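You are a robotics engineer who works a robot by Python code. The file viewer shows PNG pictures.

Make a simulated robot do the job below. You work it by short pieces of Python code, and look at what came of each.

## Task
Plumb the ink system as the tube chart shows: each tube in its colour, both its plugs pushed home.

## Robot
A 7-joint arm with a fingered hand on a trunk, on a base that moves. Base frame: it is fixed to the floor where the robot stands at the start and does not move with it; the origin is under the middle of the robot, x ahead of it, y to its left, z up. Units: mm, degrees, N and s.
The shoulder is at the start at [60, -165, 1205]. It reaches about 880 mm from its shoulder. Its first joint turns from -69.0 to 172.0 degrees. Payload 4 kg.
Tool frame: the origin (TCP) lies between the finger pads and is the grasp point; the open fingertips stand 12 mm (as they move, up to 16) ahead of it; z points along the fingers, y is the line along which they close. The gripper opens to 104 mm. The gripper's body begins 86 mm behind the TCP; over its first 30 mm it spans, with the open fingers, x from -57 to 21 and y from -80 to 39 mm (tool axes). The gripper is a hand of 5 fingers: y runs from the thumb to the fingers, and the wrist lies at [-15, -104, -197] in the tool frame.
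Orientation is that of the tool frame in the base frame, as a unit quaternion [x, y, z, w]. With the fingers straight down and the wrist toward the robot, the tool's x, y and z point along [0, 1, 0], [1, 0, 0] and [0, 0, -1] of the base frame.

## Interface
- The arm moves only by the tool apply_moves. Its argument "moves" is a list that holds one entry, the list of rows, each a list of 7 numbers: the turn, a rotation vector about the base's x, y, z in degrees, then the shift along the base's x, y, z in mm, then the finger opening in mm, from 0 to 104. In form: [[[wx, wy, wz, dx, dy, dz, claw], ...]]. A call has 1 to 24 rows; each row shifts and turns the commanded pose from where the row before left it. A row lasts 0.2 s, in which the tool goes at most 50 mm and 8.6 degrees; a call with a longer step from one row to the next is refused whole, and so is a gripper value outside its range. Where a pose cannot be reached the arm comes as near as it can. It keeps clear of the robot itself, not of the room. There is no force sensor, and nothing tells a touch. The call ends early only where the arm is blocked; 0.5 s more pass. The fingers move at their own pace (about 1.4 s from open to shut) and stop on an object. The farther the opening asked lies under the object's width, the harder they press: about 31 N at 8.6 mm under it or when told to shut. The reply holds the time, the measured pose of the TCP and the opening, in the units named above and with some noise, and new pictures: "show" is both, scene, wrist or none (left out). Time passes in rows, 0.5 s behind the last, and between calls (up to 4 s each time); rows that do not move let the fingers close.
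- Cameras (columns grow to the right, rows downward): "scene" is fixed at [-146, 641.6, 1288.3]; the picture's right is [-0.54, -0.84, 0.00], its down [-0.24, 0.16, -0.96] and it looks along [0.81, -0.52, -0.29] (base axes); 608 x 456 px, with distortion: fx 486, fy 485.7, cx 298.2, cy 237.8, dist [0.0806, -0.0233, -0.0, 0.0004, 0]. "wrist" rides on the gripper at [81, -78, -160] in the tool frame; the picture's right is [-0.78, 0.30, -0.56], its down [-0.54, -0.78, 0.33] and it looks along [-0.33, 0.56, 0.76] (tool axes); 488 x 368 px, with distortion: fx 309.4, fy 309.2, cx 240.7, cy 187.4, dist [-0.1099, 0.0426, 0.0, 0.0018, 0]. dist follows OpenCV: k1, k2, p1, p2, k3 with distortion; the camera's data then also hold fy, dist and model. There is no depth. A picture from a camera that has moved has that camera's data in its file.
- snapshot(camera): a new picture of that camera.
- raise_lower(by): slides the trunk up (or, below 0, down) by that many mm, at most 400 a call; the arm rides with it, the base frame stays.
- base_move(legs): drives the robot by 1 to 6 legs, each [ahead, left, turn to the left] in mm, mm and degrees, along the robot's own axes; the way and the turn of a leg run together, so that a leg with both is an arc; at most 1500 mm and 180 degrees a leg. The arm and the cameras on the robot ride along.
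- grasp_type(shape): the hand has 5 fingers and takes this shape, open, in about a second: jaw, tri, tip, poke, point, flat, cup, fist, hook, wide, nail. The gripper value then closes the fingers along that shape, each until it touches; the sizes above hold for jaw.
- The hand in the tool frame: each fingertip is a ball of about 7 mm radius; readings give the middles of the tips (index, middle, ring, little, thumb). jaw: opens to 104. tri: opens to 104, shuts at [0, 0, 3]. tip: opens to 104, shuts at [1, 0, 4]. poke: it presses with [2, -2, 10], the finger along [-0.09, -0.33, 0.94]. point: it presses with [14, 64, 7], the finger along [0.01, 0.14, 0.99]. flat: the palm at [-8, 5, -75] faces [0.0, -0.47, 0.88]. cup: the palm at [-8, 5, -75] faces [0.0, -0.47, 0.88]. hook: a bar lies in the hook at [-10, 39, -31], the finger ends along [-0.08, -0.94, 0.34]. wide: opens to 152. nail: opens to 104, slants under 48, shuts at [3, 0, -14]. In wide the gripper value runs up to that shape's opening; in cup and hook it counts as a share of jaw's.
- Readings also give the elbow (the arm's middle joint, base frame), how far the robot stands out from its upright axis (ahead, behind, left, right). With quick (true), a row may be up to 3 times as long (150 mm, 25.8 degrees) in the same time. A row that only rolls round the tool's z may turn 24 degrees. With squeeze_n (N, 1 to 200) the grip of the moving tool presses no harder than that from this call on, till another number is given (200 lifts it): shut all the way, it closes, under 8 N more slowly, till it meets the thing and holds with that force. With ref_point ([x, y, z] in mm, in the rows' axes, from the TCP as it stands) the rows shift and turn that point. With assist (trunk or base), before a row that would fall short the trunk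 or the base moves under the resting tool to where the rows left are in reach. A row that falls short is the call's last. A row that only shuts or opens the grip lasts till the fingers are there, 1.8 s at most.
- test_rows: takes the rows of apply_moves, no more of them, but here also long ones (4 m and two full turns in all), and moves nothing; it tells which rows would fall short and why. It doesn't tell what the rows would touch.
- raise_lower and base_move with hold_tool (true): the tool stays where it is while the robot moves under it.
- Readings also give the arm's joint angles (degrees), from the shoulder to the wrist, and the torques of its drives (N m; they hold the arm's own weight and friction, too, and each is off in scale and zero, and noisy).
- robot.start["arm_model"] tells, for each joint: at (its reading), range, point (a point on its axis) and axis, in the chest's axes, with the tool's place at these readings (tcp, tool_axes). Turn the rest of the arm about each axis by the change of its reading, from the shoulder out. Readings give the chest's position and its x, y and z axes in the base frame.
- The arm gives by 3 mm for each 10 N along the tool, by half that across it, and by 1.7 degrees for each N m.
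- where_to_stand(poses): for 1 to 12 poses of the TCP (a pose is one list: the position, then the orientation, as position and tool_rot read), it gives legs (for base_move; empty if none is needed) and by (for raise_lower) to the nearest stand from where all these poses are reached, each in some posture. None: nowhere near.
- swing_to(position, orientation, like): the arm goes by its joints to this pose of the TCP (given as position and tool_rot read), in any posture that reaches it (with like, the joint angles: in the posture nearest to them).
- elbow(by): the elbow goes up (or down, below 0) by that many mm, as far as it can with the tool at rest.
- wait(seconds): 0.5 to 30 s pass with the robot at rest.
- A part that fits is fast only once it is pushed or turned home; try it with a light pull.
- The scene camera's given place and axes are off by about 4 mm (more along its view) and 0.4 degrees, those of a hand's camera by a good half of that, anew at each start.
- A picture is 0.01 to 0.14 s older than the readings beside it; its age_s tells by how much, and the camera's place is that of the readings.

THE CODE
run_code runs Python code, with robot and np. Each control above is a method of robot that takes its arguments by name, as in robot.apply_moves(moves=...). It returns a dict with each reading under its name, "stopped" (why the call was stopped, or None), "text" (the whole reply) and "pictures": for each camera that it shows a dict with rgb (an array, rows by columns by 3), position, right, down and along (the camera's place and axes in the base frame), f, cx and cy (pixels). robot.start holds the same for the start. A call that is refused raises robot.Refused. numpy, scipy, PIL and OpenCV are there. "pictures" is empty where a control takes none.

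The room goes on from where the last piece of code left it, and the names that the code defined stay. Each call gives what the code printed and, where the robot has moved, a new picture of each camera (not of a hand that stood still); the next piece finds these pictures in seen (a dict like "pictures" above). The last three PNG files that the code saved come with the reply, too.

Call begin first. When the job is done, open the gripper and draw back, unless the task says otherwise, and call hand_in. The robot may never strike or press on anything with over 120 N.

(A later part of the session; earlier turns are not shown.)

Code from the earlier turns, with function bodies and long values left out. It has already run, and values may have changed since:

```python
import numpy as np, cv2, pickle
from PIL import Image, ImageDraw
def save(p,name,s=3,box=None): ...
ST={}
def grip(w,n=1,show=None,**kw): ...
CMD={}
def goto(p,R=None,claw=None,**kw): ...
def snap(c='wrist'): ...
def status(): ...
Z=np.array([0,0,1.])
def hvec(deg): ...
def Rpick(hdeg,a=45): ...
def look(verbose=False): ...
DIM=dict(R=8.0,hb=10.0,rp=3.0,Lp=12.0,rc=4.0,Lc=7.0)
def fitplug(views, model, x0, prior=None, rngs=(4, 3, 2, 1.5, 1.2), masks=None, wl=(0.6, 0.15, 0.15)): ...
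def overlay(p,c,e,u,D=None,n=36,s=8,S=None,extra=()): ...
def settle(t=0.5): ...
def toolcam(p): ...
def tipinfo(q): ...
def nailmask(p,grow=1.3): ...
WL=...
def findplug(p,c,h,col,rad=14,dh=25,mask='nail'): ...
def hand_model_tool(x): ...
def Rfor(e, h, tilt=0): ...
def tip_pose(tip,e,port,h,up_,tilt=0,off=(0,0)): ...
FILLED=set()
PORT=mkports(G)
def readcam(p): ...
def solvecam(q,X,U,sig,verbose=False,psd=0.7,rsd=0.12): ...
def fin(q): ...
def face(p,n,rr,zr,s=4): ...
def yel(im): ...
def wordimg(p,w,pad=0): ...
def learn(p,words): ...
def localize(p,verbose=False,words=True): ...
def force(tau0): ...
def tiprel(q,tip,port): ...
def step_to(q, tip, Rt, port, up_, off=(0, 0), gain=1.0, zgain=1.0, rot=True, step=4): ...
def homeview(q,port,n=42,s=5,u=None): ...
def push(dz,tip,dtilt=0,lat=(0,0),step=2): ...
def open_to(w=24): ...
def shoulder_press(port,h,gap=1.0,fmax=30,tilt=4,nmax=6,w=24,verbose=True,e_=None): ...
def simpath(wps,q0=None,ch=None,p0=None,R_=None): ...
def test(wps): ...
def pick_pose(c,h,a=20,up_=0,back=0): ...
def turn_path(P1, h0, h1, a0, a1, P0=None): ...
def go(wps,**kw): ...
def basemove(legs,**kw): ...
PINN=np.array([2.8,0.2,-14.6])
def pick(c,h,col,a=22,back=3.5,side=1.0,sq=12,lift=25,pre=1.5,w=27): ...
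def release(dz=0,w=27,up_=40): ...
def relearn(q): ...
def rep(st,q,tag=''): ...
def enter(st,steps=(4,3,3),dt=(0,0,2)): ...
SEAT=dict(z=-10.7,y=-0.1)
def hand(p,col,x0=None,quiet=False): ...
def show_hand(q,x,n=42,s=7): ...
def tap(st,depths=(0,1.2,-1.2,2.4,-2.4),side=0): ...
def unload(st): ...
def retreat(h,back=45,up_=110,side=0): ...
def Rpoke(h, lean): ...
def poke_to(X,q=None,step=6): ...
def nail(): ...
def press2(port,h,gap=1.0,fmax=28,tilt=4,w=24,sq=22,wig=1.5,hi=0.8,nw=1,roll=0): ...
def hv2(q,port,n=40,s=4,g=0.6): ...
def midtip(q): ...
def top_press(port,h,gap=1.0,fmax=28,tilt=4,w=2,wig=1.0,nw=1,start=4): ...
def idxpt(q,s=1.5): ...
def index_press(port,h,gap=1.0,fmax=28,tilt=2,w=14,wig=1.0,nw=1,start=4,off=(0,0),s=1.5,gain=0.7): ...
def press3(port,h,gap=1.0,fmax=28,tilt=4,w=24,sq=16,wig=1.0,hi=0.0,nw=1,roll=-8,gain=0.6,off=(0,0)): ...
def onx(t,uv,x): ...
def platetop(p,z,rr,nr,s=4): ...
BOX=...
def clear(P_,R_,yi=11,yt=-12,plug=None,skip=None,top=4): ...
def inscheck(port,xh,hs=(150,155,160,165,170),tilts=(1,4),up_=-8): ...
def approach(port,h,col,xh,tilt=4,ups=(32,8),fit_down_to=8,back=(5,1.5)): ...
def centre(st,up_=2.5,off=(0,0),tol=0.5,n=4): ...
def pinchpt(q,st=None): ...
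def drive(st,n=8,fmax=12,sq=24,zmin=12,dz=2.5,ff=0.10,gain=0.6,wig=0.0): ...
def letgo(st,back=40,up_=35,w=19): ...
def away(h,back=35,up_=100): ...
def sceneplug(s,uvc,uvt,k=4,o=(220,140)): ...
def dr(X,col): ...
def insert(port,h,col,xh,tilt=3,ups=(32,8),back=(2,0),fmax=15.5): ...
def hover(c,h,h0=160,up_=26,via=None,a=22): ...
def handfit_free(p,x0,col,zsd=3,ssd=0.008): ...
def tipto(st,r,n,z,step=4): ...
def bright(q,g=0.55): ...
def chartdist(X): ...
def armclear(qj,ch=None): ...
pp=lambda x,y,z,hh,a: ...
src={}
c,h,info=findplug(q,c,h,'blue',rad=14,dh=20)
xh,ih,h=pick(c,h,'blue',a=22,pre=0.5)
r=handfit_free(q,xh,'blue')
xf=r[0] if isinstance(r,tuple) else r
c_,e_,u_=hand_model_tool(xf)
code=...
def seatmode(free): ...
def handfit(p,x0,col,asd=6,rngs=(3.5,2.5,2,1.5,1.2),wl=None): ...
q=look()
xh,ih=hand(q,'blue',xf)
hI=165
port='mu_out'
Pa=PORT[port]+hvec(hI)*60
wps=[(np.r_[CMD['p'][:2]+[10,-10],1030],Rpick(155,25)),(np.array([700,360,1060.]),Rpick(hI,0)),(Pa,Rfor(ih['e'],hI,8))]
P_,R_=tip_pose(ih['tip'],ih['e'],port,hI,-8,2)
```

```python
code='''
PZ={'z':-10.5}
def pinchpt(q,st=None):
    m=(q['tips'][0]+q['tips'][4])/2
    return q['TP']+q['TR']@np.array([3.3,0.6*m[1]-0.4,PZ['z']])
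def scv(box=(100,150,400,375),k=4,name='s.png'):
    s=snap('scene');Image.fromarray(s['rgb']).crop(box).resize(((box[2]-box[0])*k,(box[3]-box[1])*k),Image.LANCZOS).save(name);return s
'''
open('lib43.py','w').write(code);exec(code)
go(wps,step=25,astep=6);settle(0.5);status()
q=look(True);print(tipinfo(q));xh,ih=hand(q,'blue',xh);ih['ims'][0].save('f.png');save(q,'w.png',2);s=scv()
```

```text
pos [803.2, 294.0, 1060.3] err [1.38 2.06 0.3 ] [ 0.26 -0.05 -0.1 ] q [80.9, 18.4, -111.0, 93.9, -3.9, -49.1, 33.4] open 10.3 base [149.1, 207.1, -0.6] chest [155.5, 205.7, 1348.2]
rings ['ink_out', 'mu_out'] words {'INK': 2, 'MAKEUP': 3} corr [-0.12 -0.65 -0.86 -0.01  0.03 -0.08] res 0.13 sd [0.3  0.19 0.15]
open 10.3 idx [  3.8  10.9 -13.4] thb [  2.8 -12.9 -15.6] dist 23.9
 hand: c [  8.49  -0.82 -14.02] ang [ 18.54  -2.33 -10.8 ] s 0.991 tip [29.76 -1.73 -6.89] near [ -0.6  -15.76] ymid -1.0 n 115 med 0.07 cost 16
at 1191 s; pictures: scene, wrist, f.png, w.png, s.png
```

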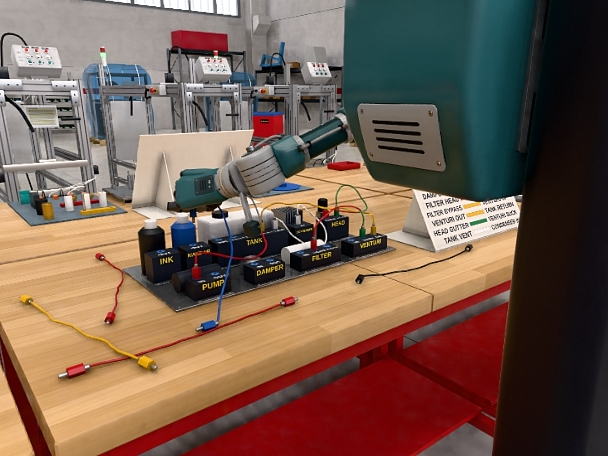

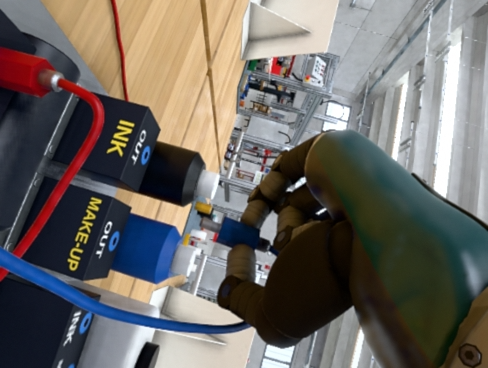

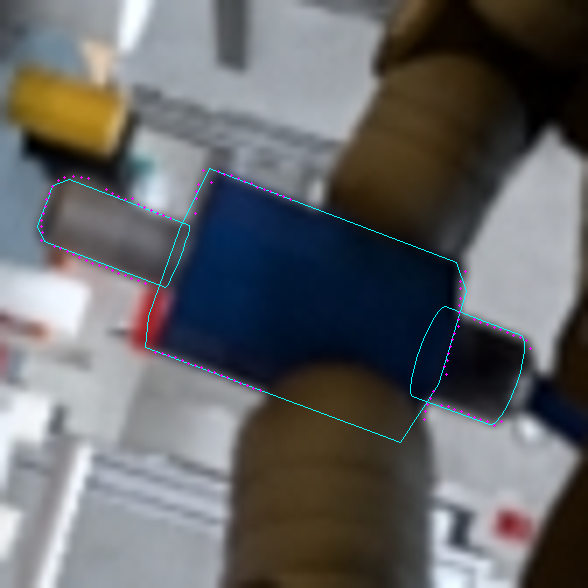

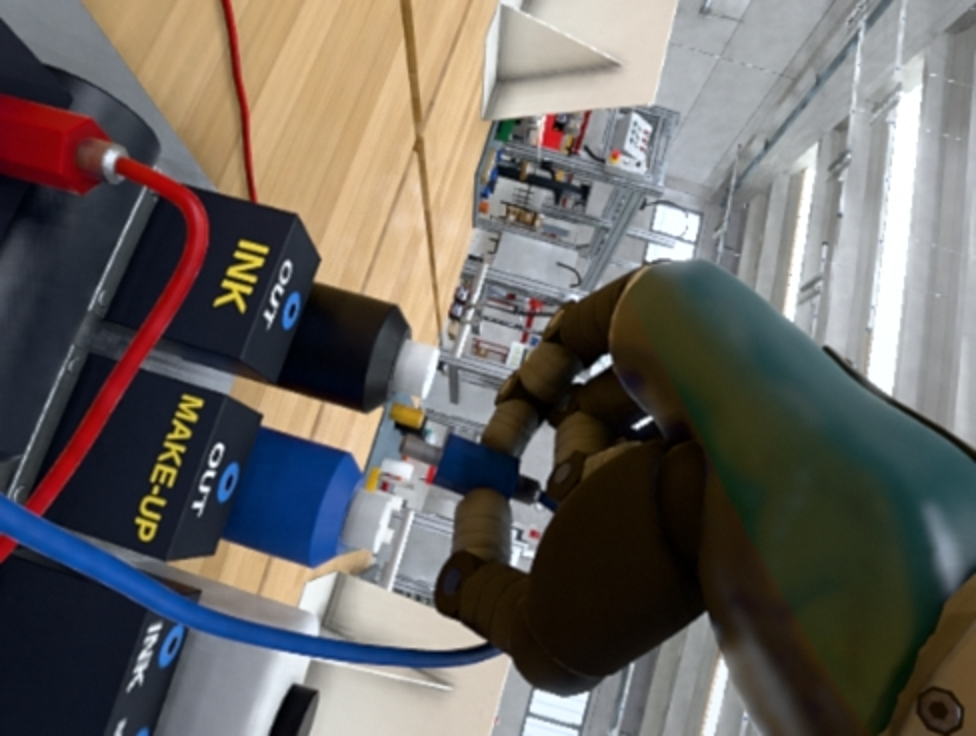

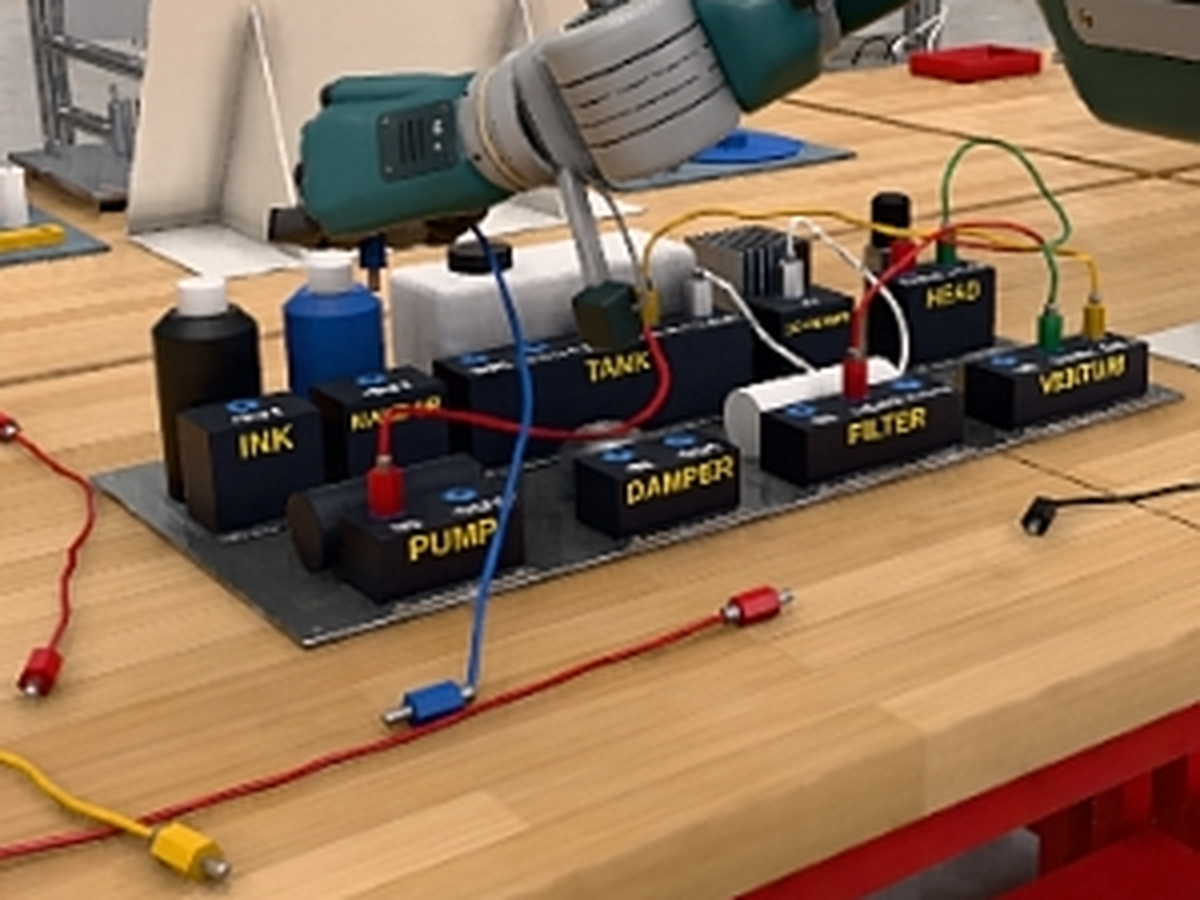

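```python
Pa0=CMD['p'].copy()
goto(Pa0+[28,-8,20],step=10);settle(0.5);s=scv();goto(Pa0,step=12)
PZ['z']=-15.5
st=approach('mu_out',165,'blue',xh,tilt=2,ups=(32,8),back=(6,2))
```

```text
relearnt MAKEUP 0.54 cc 0.990
 hand: c [  8.17  -0.68 -13.7 ] ang [ 19.63  -1.47 -12.1 ] s 0.991 tip [29.29 -1.26 -6.16] near [ -0.55 -15.44] ymid -1.0 n 117 med 0.07 cost 28
 up 32 tip [-1.86 -4.83 33.57] lean r,n [1.2 0.6] nr 2 nw 3 corr [-0.81 -0.6   0.91] cam [  72.87  -44.17 1001.3 ]
 hand: c [  6.53  -0.31 -11.14] ang [ 18.56   2.14 -18.99] s 0.985 tip [27.67  0.53 -4.04] near [ -0.44 -12.23] ymid -1.0 n 63 med 0.05 cost 2
 up 8 tip [ 1.3  -0.83  7.63] lean r,n [0.5 2.2] nr 0 nw 4 corr [ 0.49 -0.22 -0.28] cam [ 76.15 -40.03 980.28]
 clear [(1.5, 'itip', 'mub'), (4.4, 'iDIP', 'mub'), (5.9, 'mPIP', 'mub'), (6.4, 'ptop', 'mub')]
at 1199 s; pictures: scene, wrist, s.png, app.png
```

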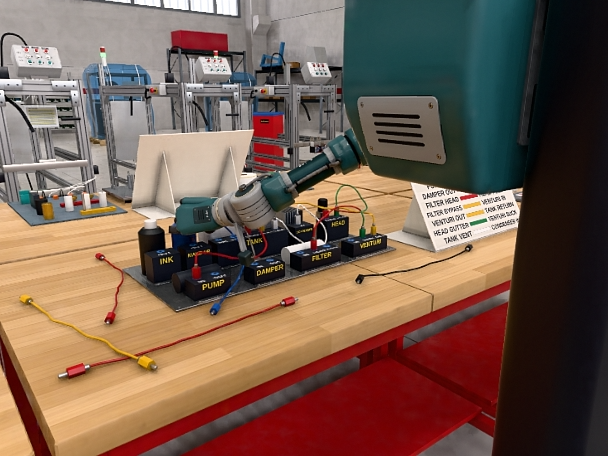

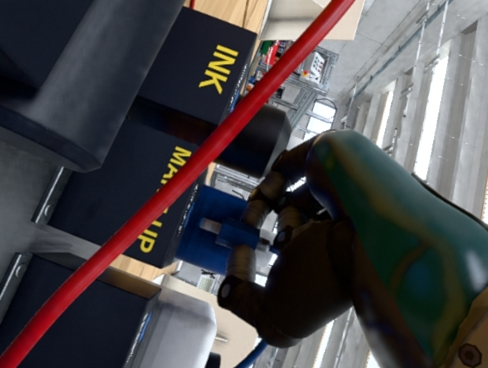

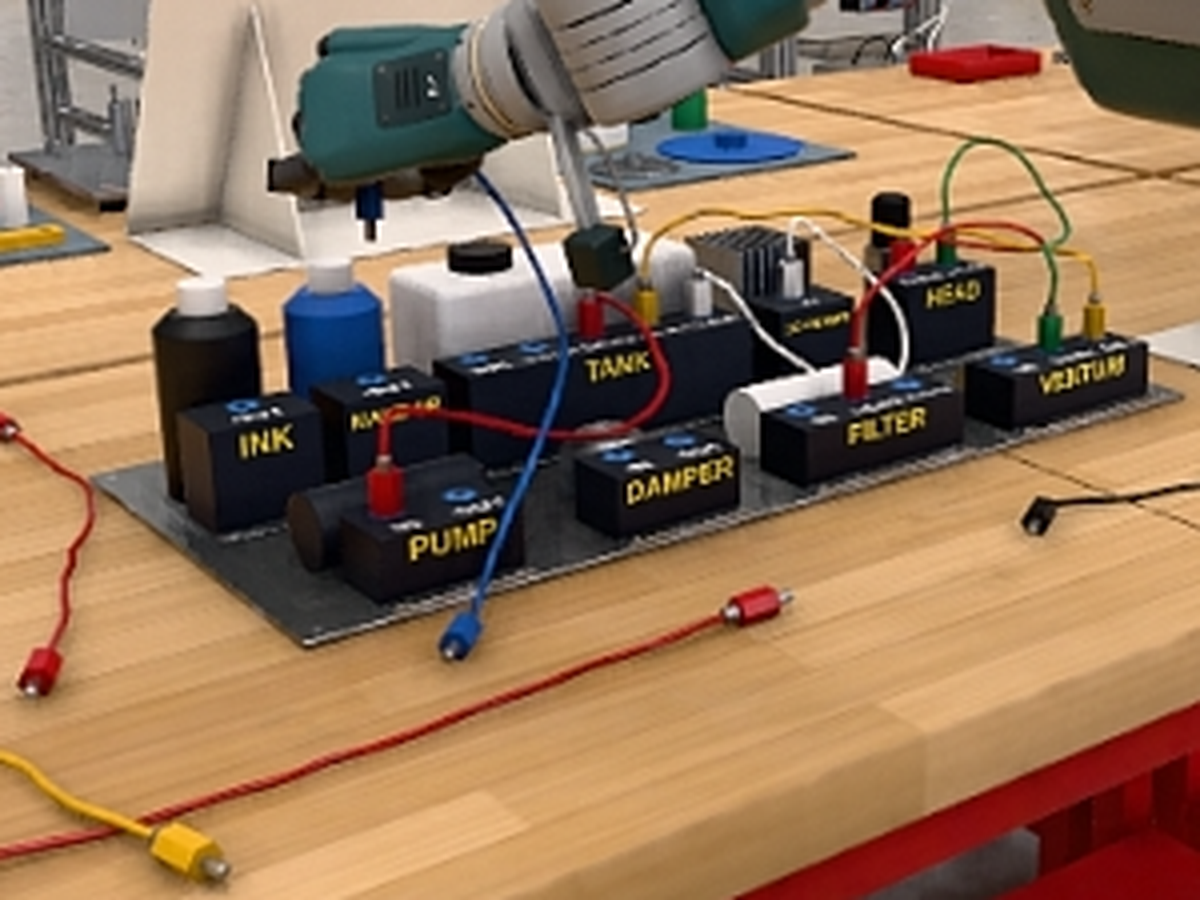

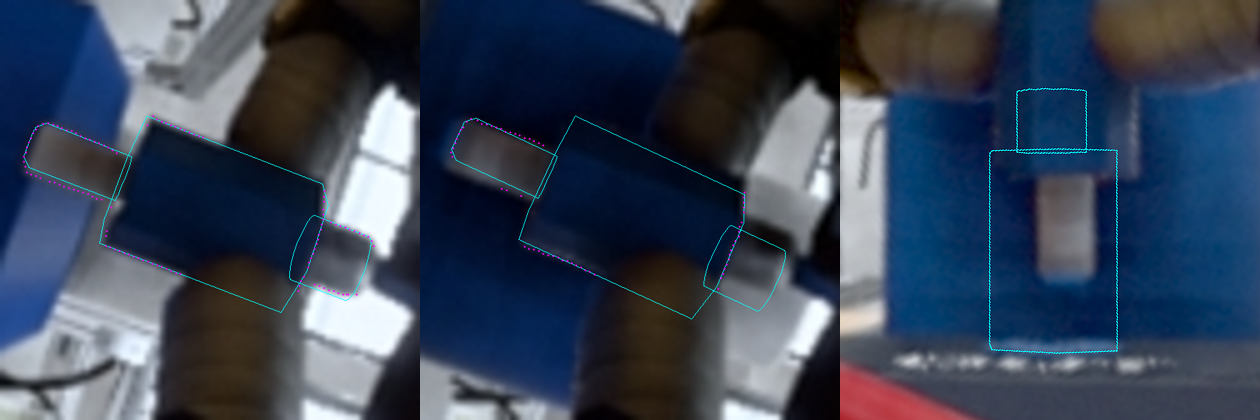

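```python
ok=tap(st,depths=(0,1.2,-1.2,2.4,-2.4));print(ok)
```

```text
centre tip [0.04 0.49 1.49] F [-0. -0. -0.] nw 4 nr 0 cam z 974.1 dist 23.9
  centre tip [-0.93  0.73  1.84] F [-0. -0. -0.] nw 4 nr 0 cam z 974.5 dist 23.9
  centre tip [-0.19 -0.05  2.48] F [-0. -0. -0.] nw 4 nr 0 cam z 975.2 dist 23.9
  tap 0.0 tip [ 0.07 -0.6  -2.55] F [-1.52 -0.52  2.6 ] nw 5 nr 0 cam z 970.1 dist 22.6
True
at 1204 s; pictures: scene, wrist, ent.png
```

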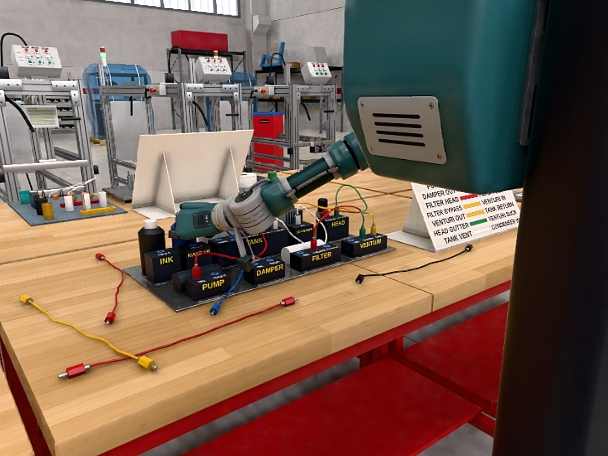

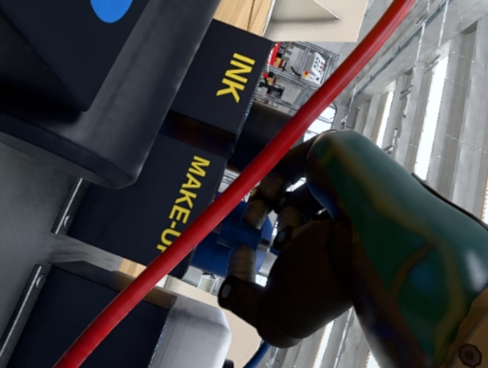

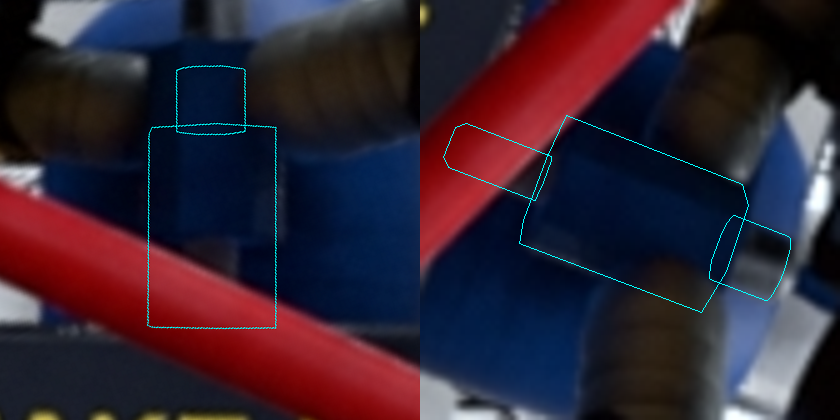

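```python
F=drive(st,n=3,fmax=8,zmin=9)
```

```text
start pinch [-0.15  1.05 24.23] F [ 2.85  1.7  -0.02] nw 5 cam z 969.3 dist 22.0
   upright pinch [ 1.45 -0.42 24.37] F [ 2.68  0.75 -0.01] nw 5 cam z 969.5 dist 23.1
   upright pinch [ 0.17 -1.35 24.07] F [ 0.62 -1.12  2.24] nw 5 cam z 969.2 dist 23.1
   push pinch [-0.79 -0.29 23.  ] F [-2.5  -2.74  4.48] nw 5 cam z 968.1 dist 24.2
   push pinch [-0.18 -0.54 21.51] F [-0.53 -1.02  3.54] nw 5 cam z 966.5 dist 24.2
   push pinch [-0.19  0.33 20.19] F [-2.41 -1.97  6.83] nw 5 cam z 965.3 dist 24.2
at 1209 s; pictures: scene, wrist, drv.png
```

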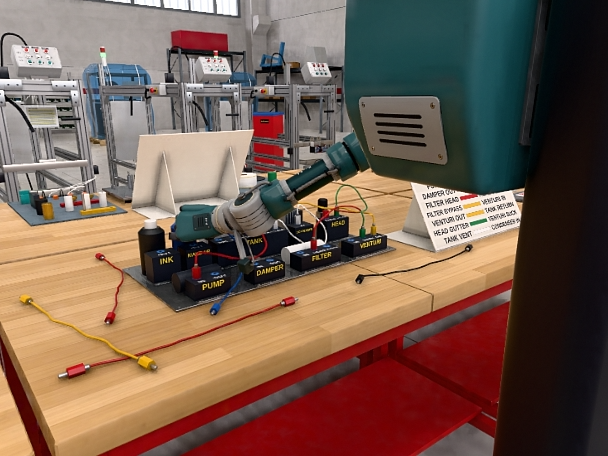

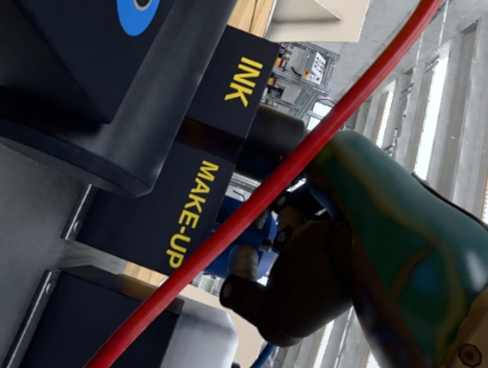

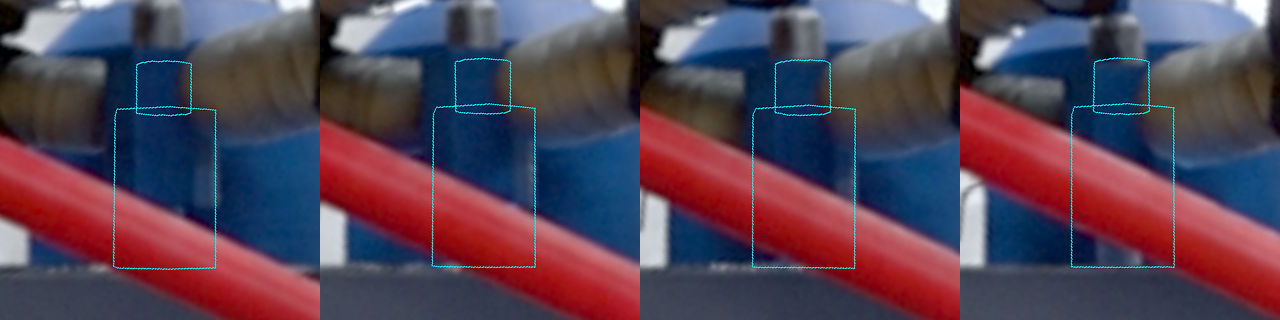

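```python
F=drive(st,n=9,fmax=15.5,zmin=11)
```

```text
start pinch [-0.19  0.33 20.19] F [-2.41 -1.97  6.83] nw 5 cam z 965.3 dist 24.2
   push pinch [-0.38 -0.02 19.23] F [-0.94 -1.36  8.06] nw 5 cam z 964.4 dist 24.2
   push pinch [-0.97 -0.1  17.84] F [-1.21 -1.07 11.63] nw 5 cam z 962.4 dist 22.3
   push pinch [ 0.04 -0.66 14.33] F [2.81 1.94 6.35] nw 5 cam z 957.9 dist 22.3
   push pinch [ 0.04 -0.6  13.88] F [ 1.11  1.32 11.73] nw 5 cam z 956.9 dist 22.3
   push pinch [ 0.12 -0.67 13.47] F [ 0.1   0.08 14.26] nw 5 cam z 956.3 dist 22.2
   push pinch [ 0.11 -0.58 12.58] F [-1.58 -1.15 17.79] nw 5 cam z 955.3 dist 22.2
at 1213 s; pictures: scene, wrist, drv.png
```

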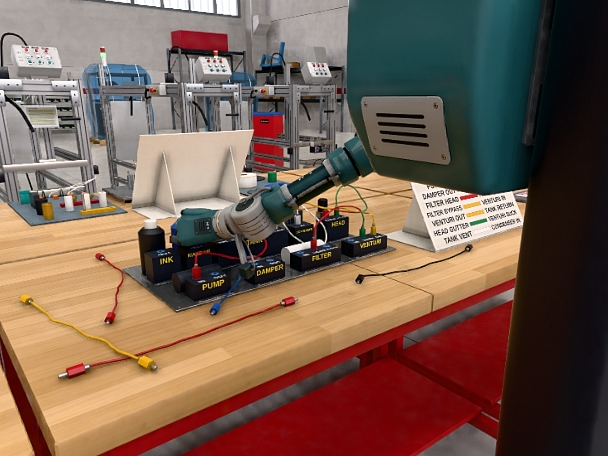

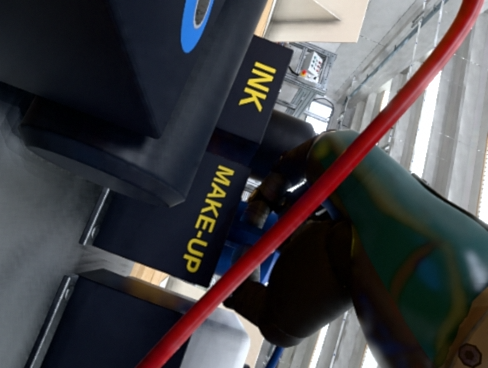

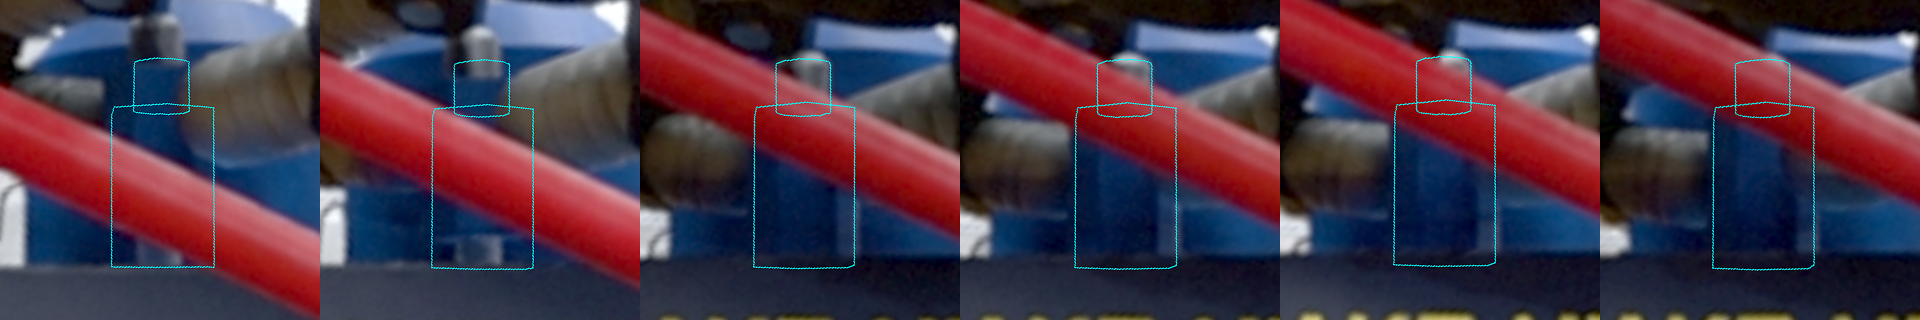

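```python
q=letgo(st,32,35,w=18);status()
im=Image.open('hv.png');a=np.asarray(im).astype(float);Image.fromarray((255*(a/255)**0.7).astype('u1')).save('hv.png')
s=scv()
```

```text
pos [840.8, 281.3, 1012.6] err [0.46 0.28 1.34] [-0.01 -0.26 -0.39] q [72.3, 15.5, -110.5, 79.9, -18.7, -44.3, 36.6] open 18.6 base [149.1, 207.1, -0.6] chest [155.8, 206.4, 1355.2]
at 1219 s; pictures: scene, wrist, hv.png, s.png
```

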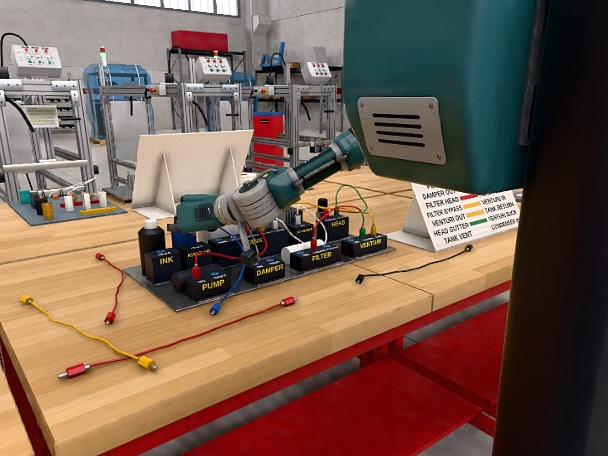

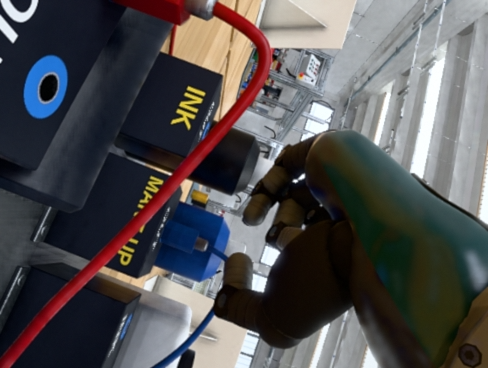

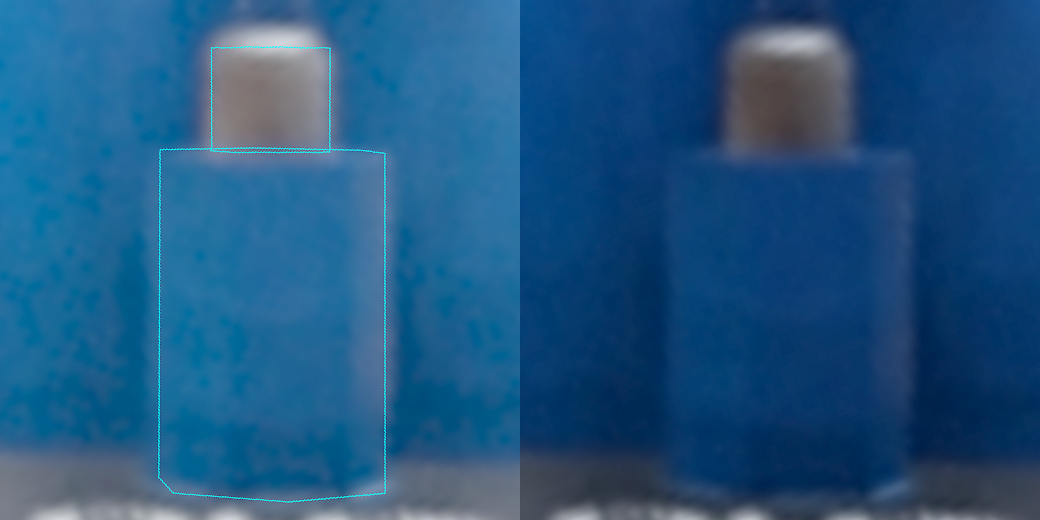

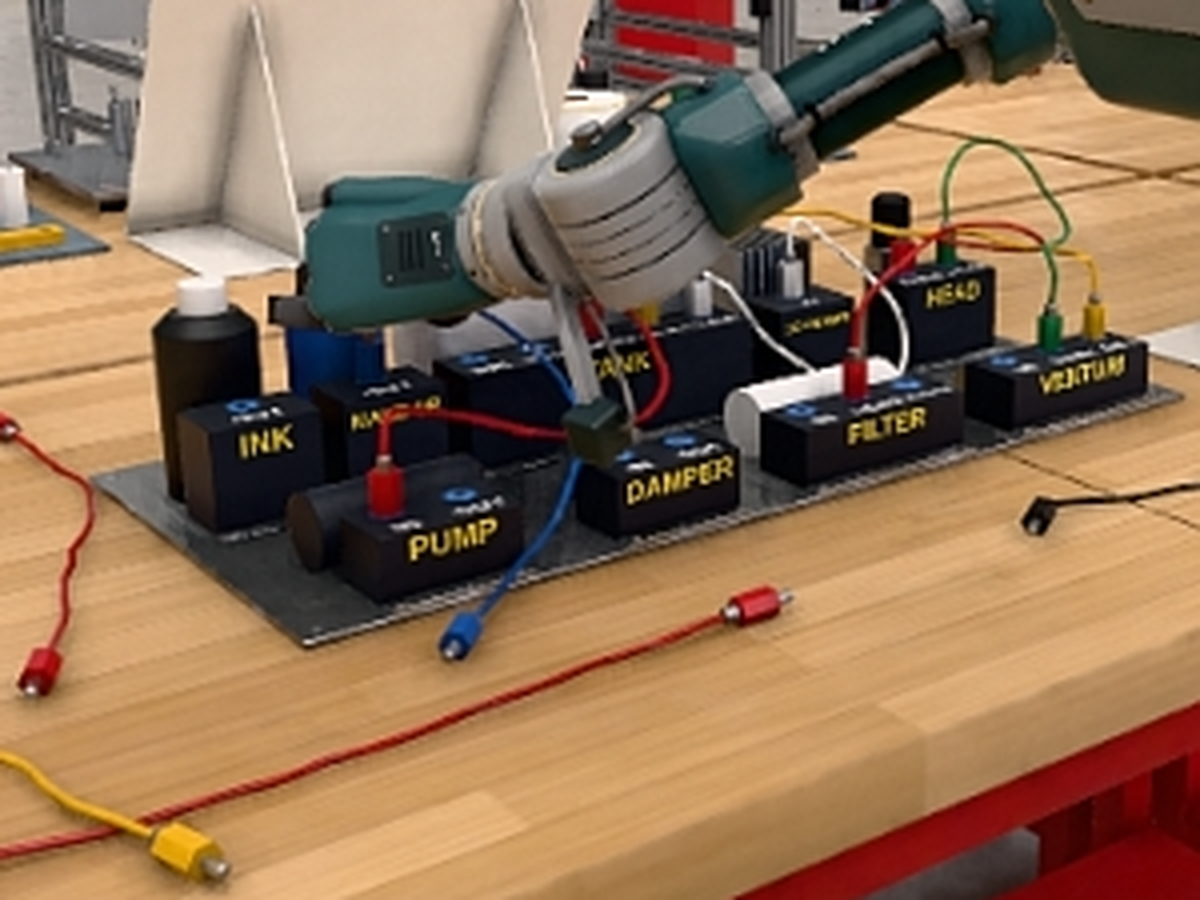

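```python
FILLED.add('mu_out');seatmode(False);PZ['z']=-10.5
away(165,35,90)
s=scv();c,h=sceneplug(s,(462,634),(452,655),o=(100,150))
q=hover(c,h,165,via=[700,310,1090]);c,h,info=findplug(q,c,h,'blue',rad=18,dh=30);info['im'].save('f.png');s=scv()
```

```text
scene plug [624.41 329.84 907.2 ] 145.21310862109962
(True, array([  77.,   18., -118.,   83.,  107.,  -17.,   -1.]), 27, 'elbow z', 1274)
rings [] words {'INK': 2} corr [-0.17  0.2  -0.09 -0.01  0.01  0.03] res 0.05 sd [0.62 0.41 0.44]
pos [624.5, 328.3, 919.8] err [-0.31 -1.02  1.19] [-0.29  0.33 -0.12] q [76.1, 18.8, -116.7, 83.5, 102.3, -18.2, 2.9] open 26.2 base [149.1, 207.1, -0.6] chest [156.2, 206.2, 1359.7]
 plug [634.93 324.41 906.07 139.47  -0.05   4.05] coarse [634.32 323.4 ] 139.21310862109962 score 0.57 n 118 med 0.12 rings 0
at 1226 s; pictures: scene, wrist, w.png, f.png, s.png
```

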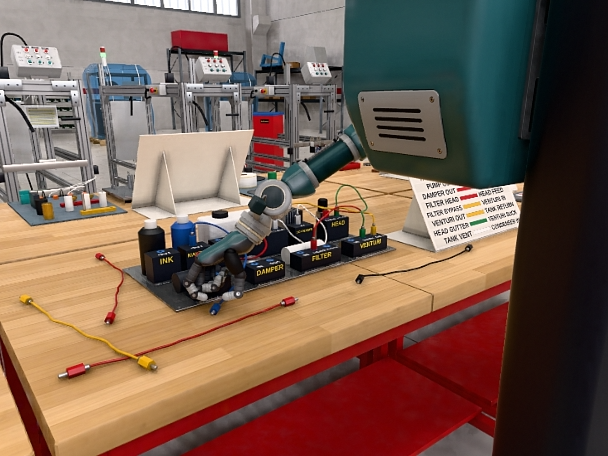

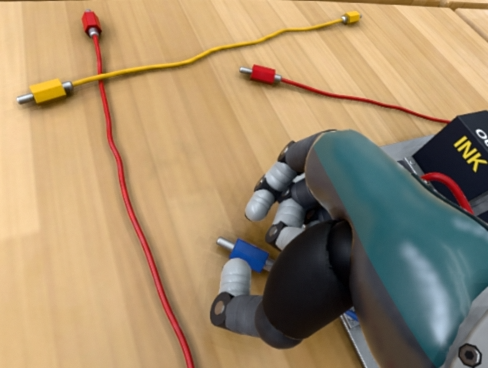

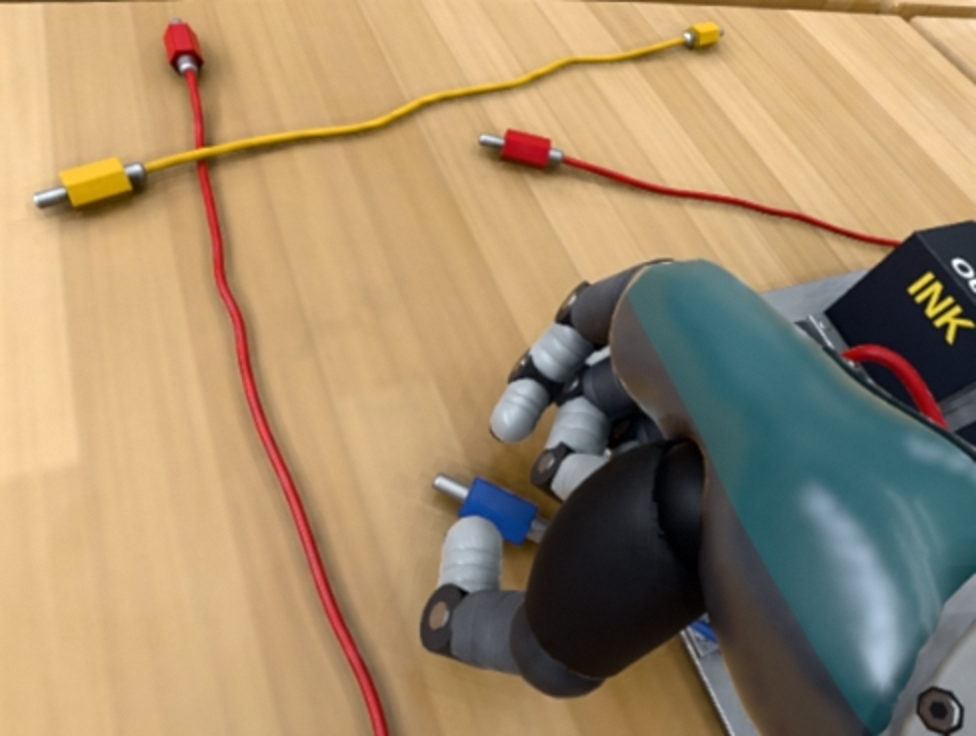

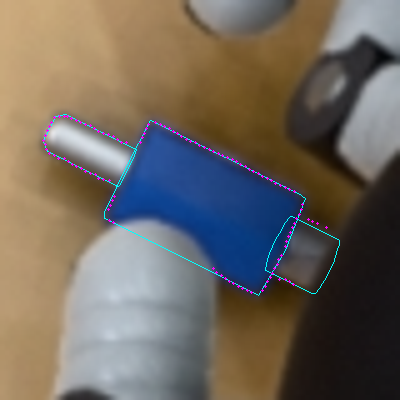

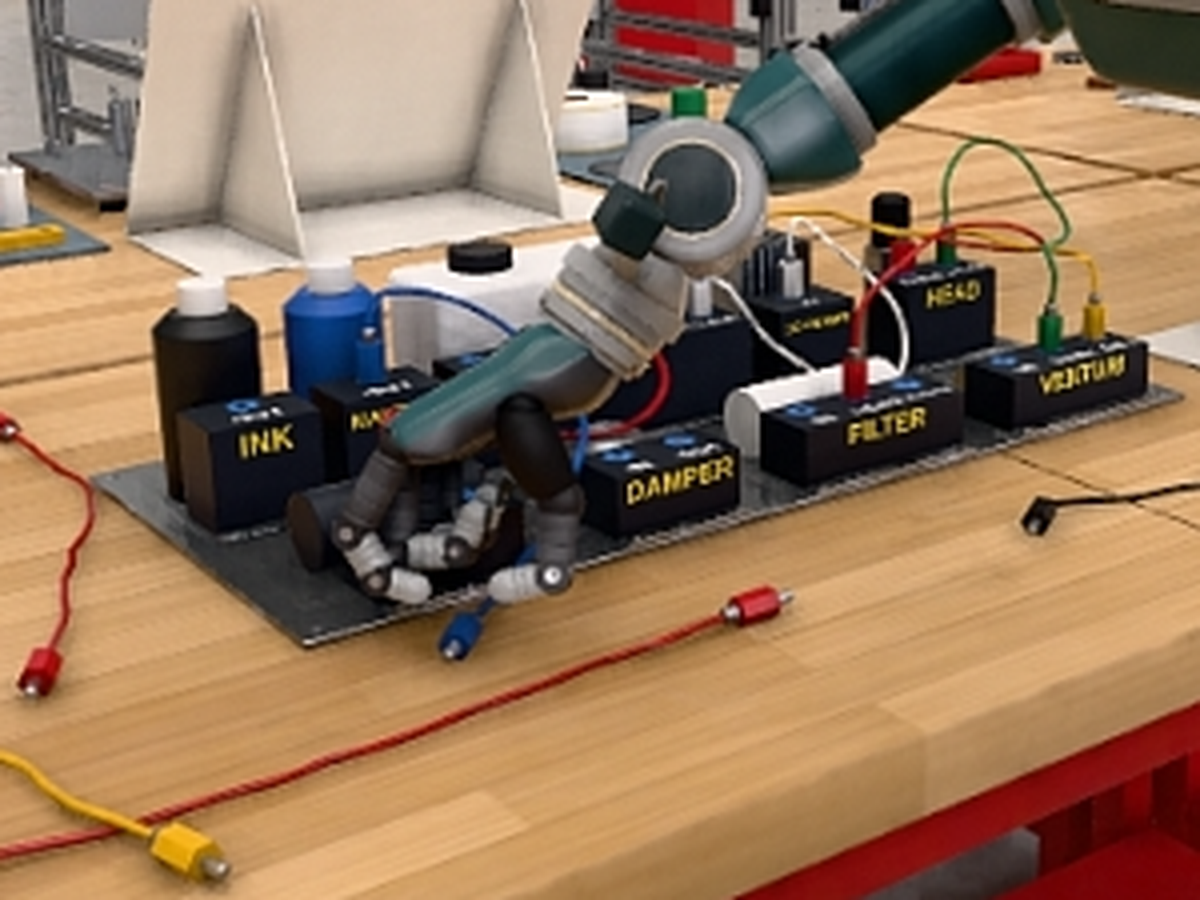

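```python
print(ST['fingertips'])
xh,ih,h=pick(c,h,'blue',a=17,back=-7,sq=8,lift=4,pre=0.5)
goto(CMD['p']+np.array([-20,10,0.]),step=6)
release(dz=3,w=27,up_=14);settle(0.5)
q=look(True);c,h,info=findplug(q,c+[-20,10,0],h,'blue',rad=18,dh=30);info['im'].save('f.png');save(q,'w.png',2)
```

```text
[[1.9, 20.6, -14.1], [-8.3, -3.7, -46.8], [-24.6, -7.2, -55.9], [-36.7, -8.2, -62.2], [2.5, -21.1, -14.8]]
 plug [635.1  324.52 905.6  139.36  -0.04   3.9 ] coarse [634.51 323.11] 138.46750844180897 score 0.56 n 116 med 0.11 rings 0
 plug [635.31 324.44 904.6  139.02  -0.     1.7 ] coarse [635.42 323.73] 139.36193786998663 score 0.53 n 123 med 0.09 rings 1
 down: e [ 1.24 -0.32 -2.1 ] F [-19.63   0.27   4.12]
 shut: open 14.2 idx [  3.4  14.6 -14.5] thb [  3.4 -12.8 -16.4] dist 27.5
 lifted: open 13.0 idx [  3.1  12.5 -15.2] thb [  1.8 -13.3 -15.2] dist 25.8
 hand: c [  4.38  -0.2  -10.53] ang [13.21  1.89 -0.84] s 1.026 tip [26.99  0.57 -5.23] near [ -0.23 -10.79] ymid -0.4 n 20 med 0.08 cost 3
rings [] words {'INK': 2} corr [-0.29  0.84 -0.47 -0.02  0.04  0.07] res 0.02 sd [0.73 0.54 0.48]
 plug [617.94 332.97 907.22 132.51  -5.4    2.36] coarse [619.31 333.04] 137.02456080769383 score 0.55 n 115 med 0.08 rings 0
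at 1238 s; pictures: scene, wrist, pick.png, f.png, w.png
```

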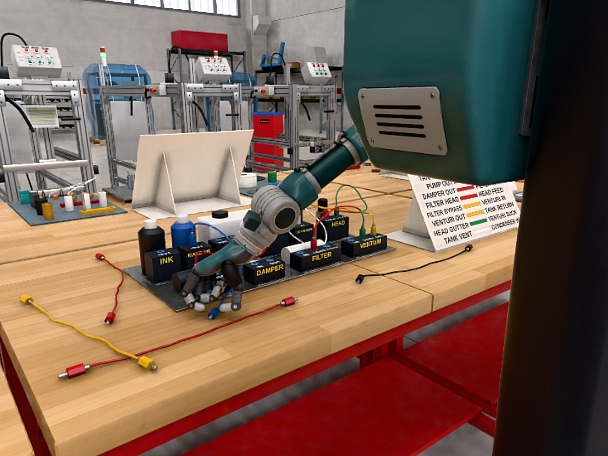

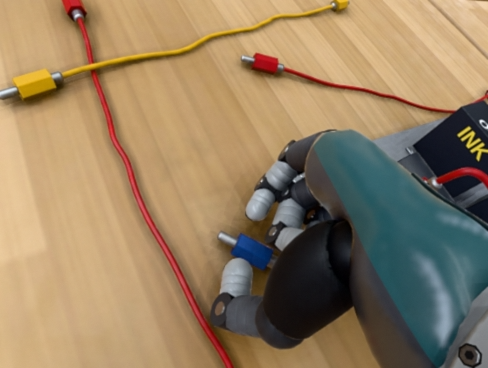

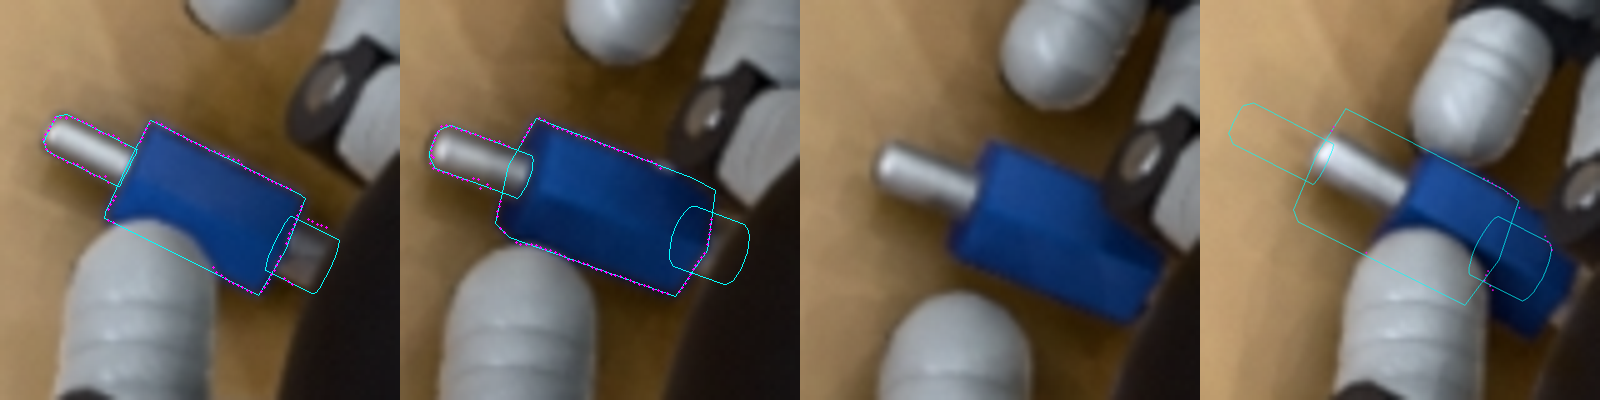

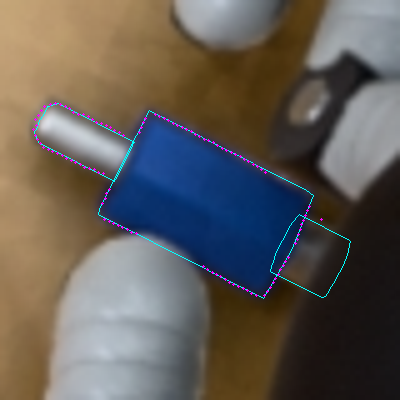

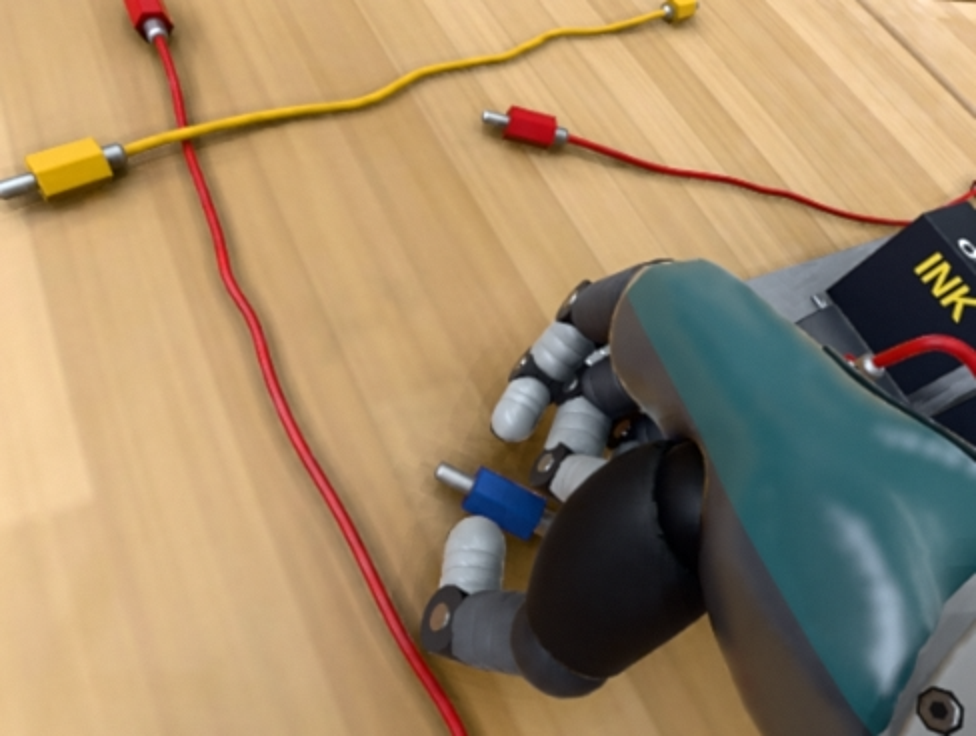

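```python
xh,ih,h=pick(c,h,'blue',a=22,w=24)
q=look();r=handfit_free(q,xh,'blue');xf=r[0] if isinstance(r,tuple) else r
c_,e_,u_=hand_model_tool(xf);print(xf,'near',c_+e_*(3.3-c_[0])/e_[0])
```

```text
plug [617.65 333.3  907.19 134.62  -0.01   2.88] coarse [617.68 332.38] 131.5122047337087 score 0.54 n 106 med 0.10 rings 0
 plug [617.95 333.33 907.1  135.29   0.03   3.26] coarse [618.18 333.  ] 134.62128841268012 score 0.63 n 144 med 0.11 rings 0
 down: e [-0.6  -0.46 -1.04] F [-0.79  0.79  1.19]
 down: e [-0.63 -0.78 -0.66] F [-1.78 -2.5   6.04]
 shut: open 11.7 idx [  3.1  12.4 -14.8] thb [  3.6 -14.  -16.6] dist 26.5
 lifted: open 10.5 idx [  2.8  11.6 -14.3] thb [  2.8 -14.3 -15.2] dist 25.9
 hand: c [  4.18   0.27 -10.52] ang [22.11 -0.64 -7.07] s 1.013 tip [25.43  0.02 -1.89] near [  0.28 -10.88] ymid -1.4 n 122 med 0.11 cost 19
[  6.6   -2.29 -15.55  25.14   0.83  -5.81   0.99] near [  3.3   -2.35 -17.1 ]
at 1246 s; pictures: scene, wrist, pick.png
```

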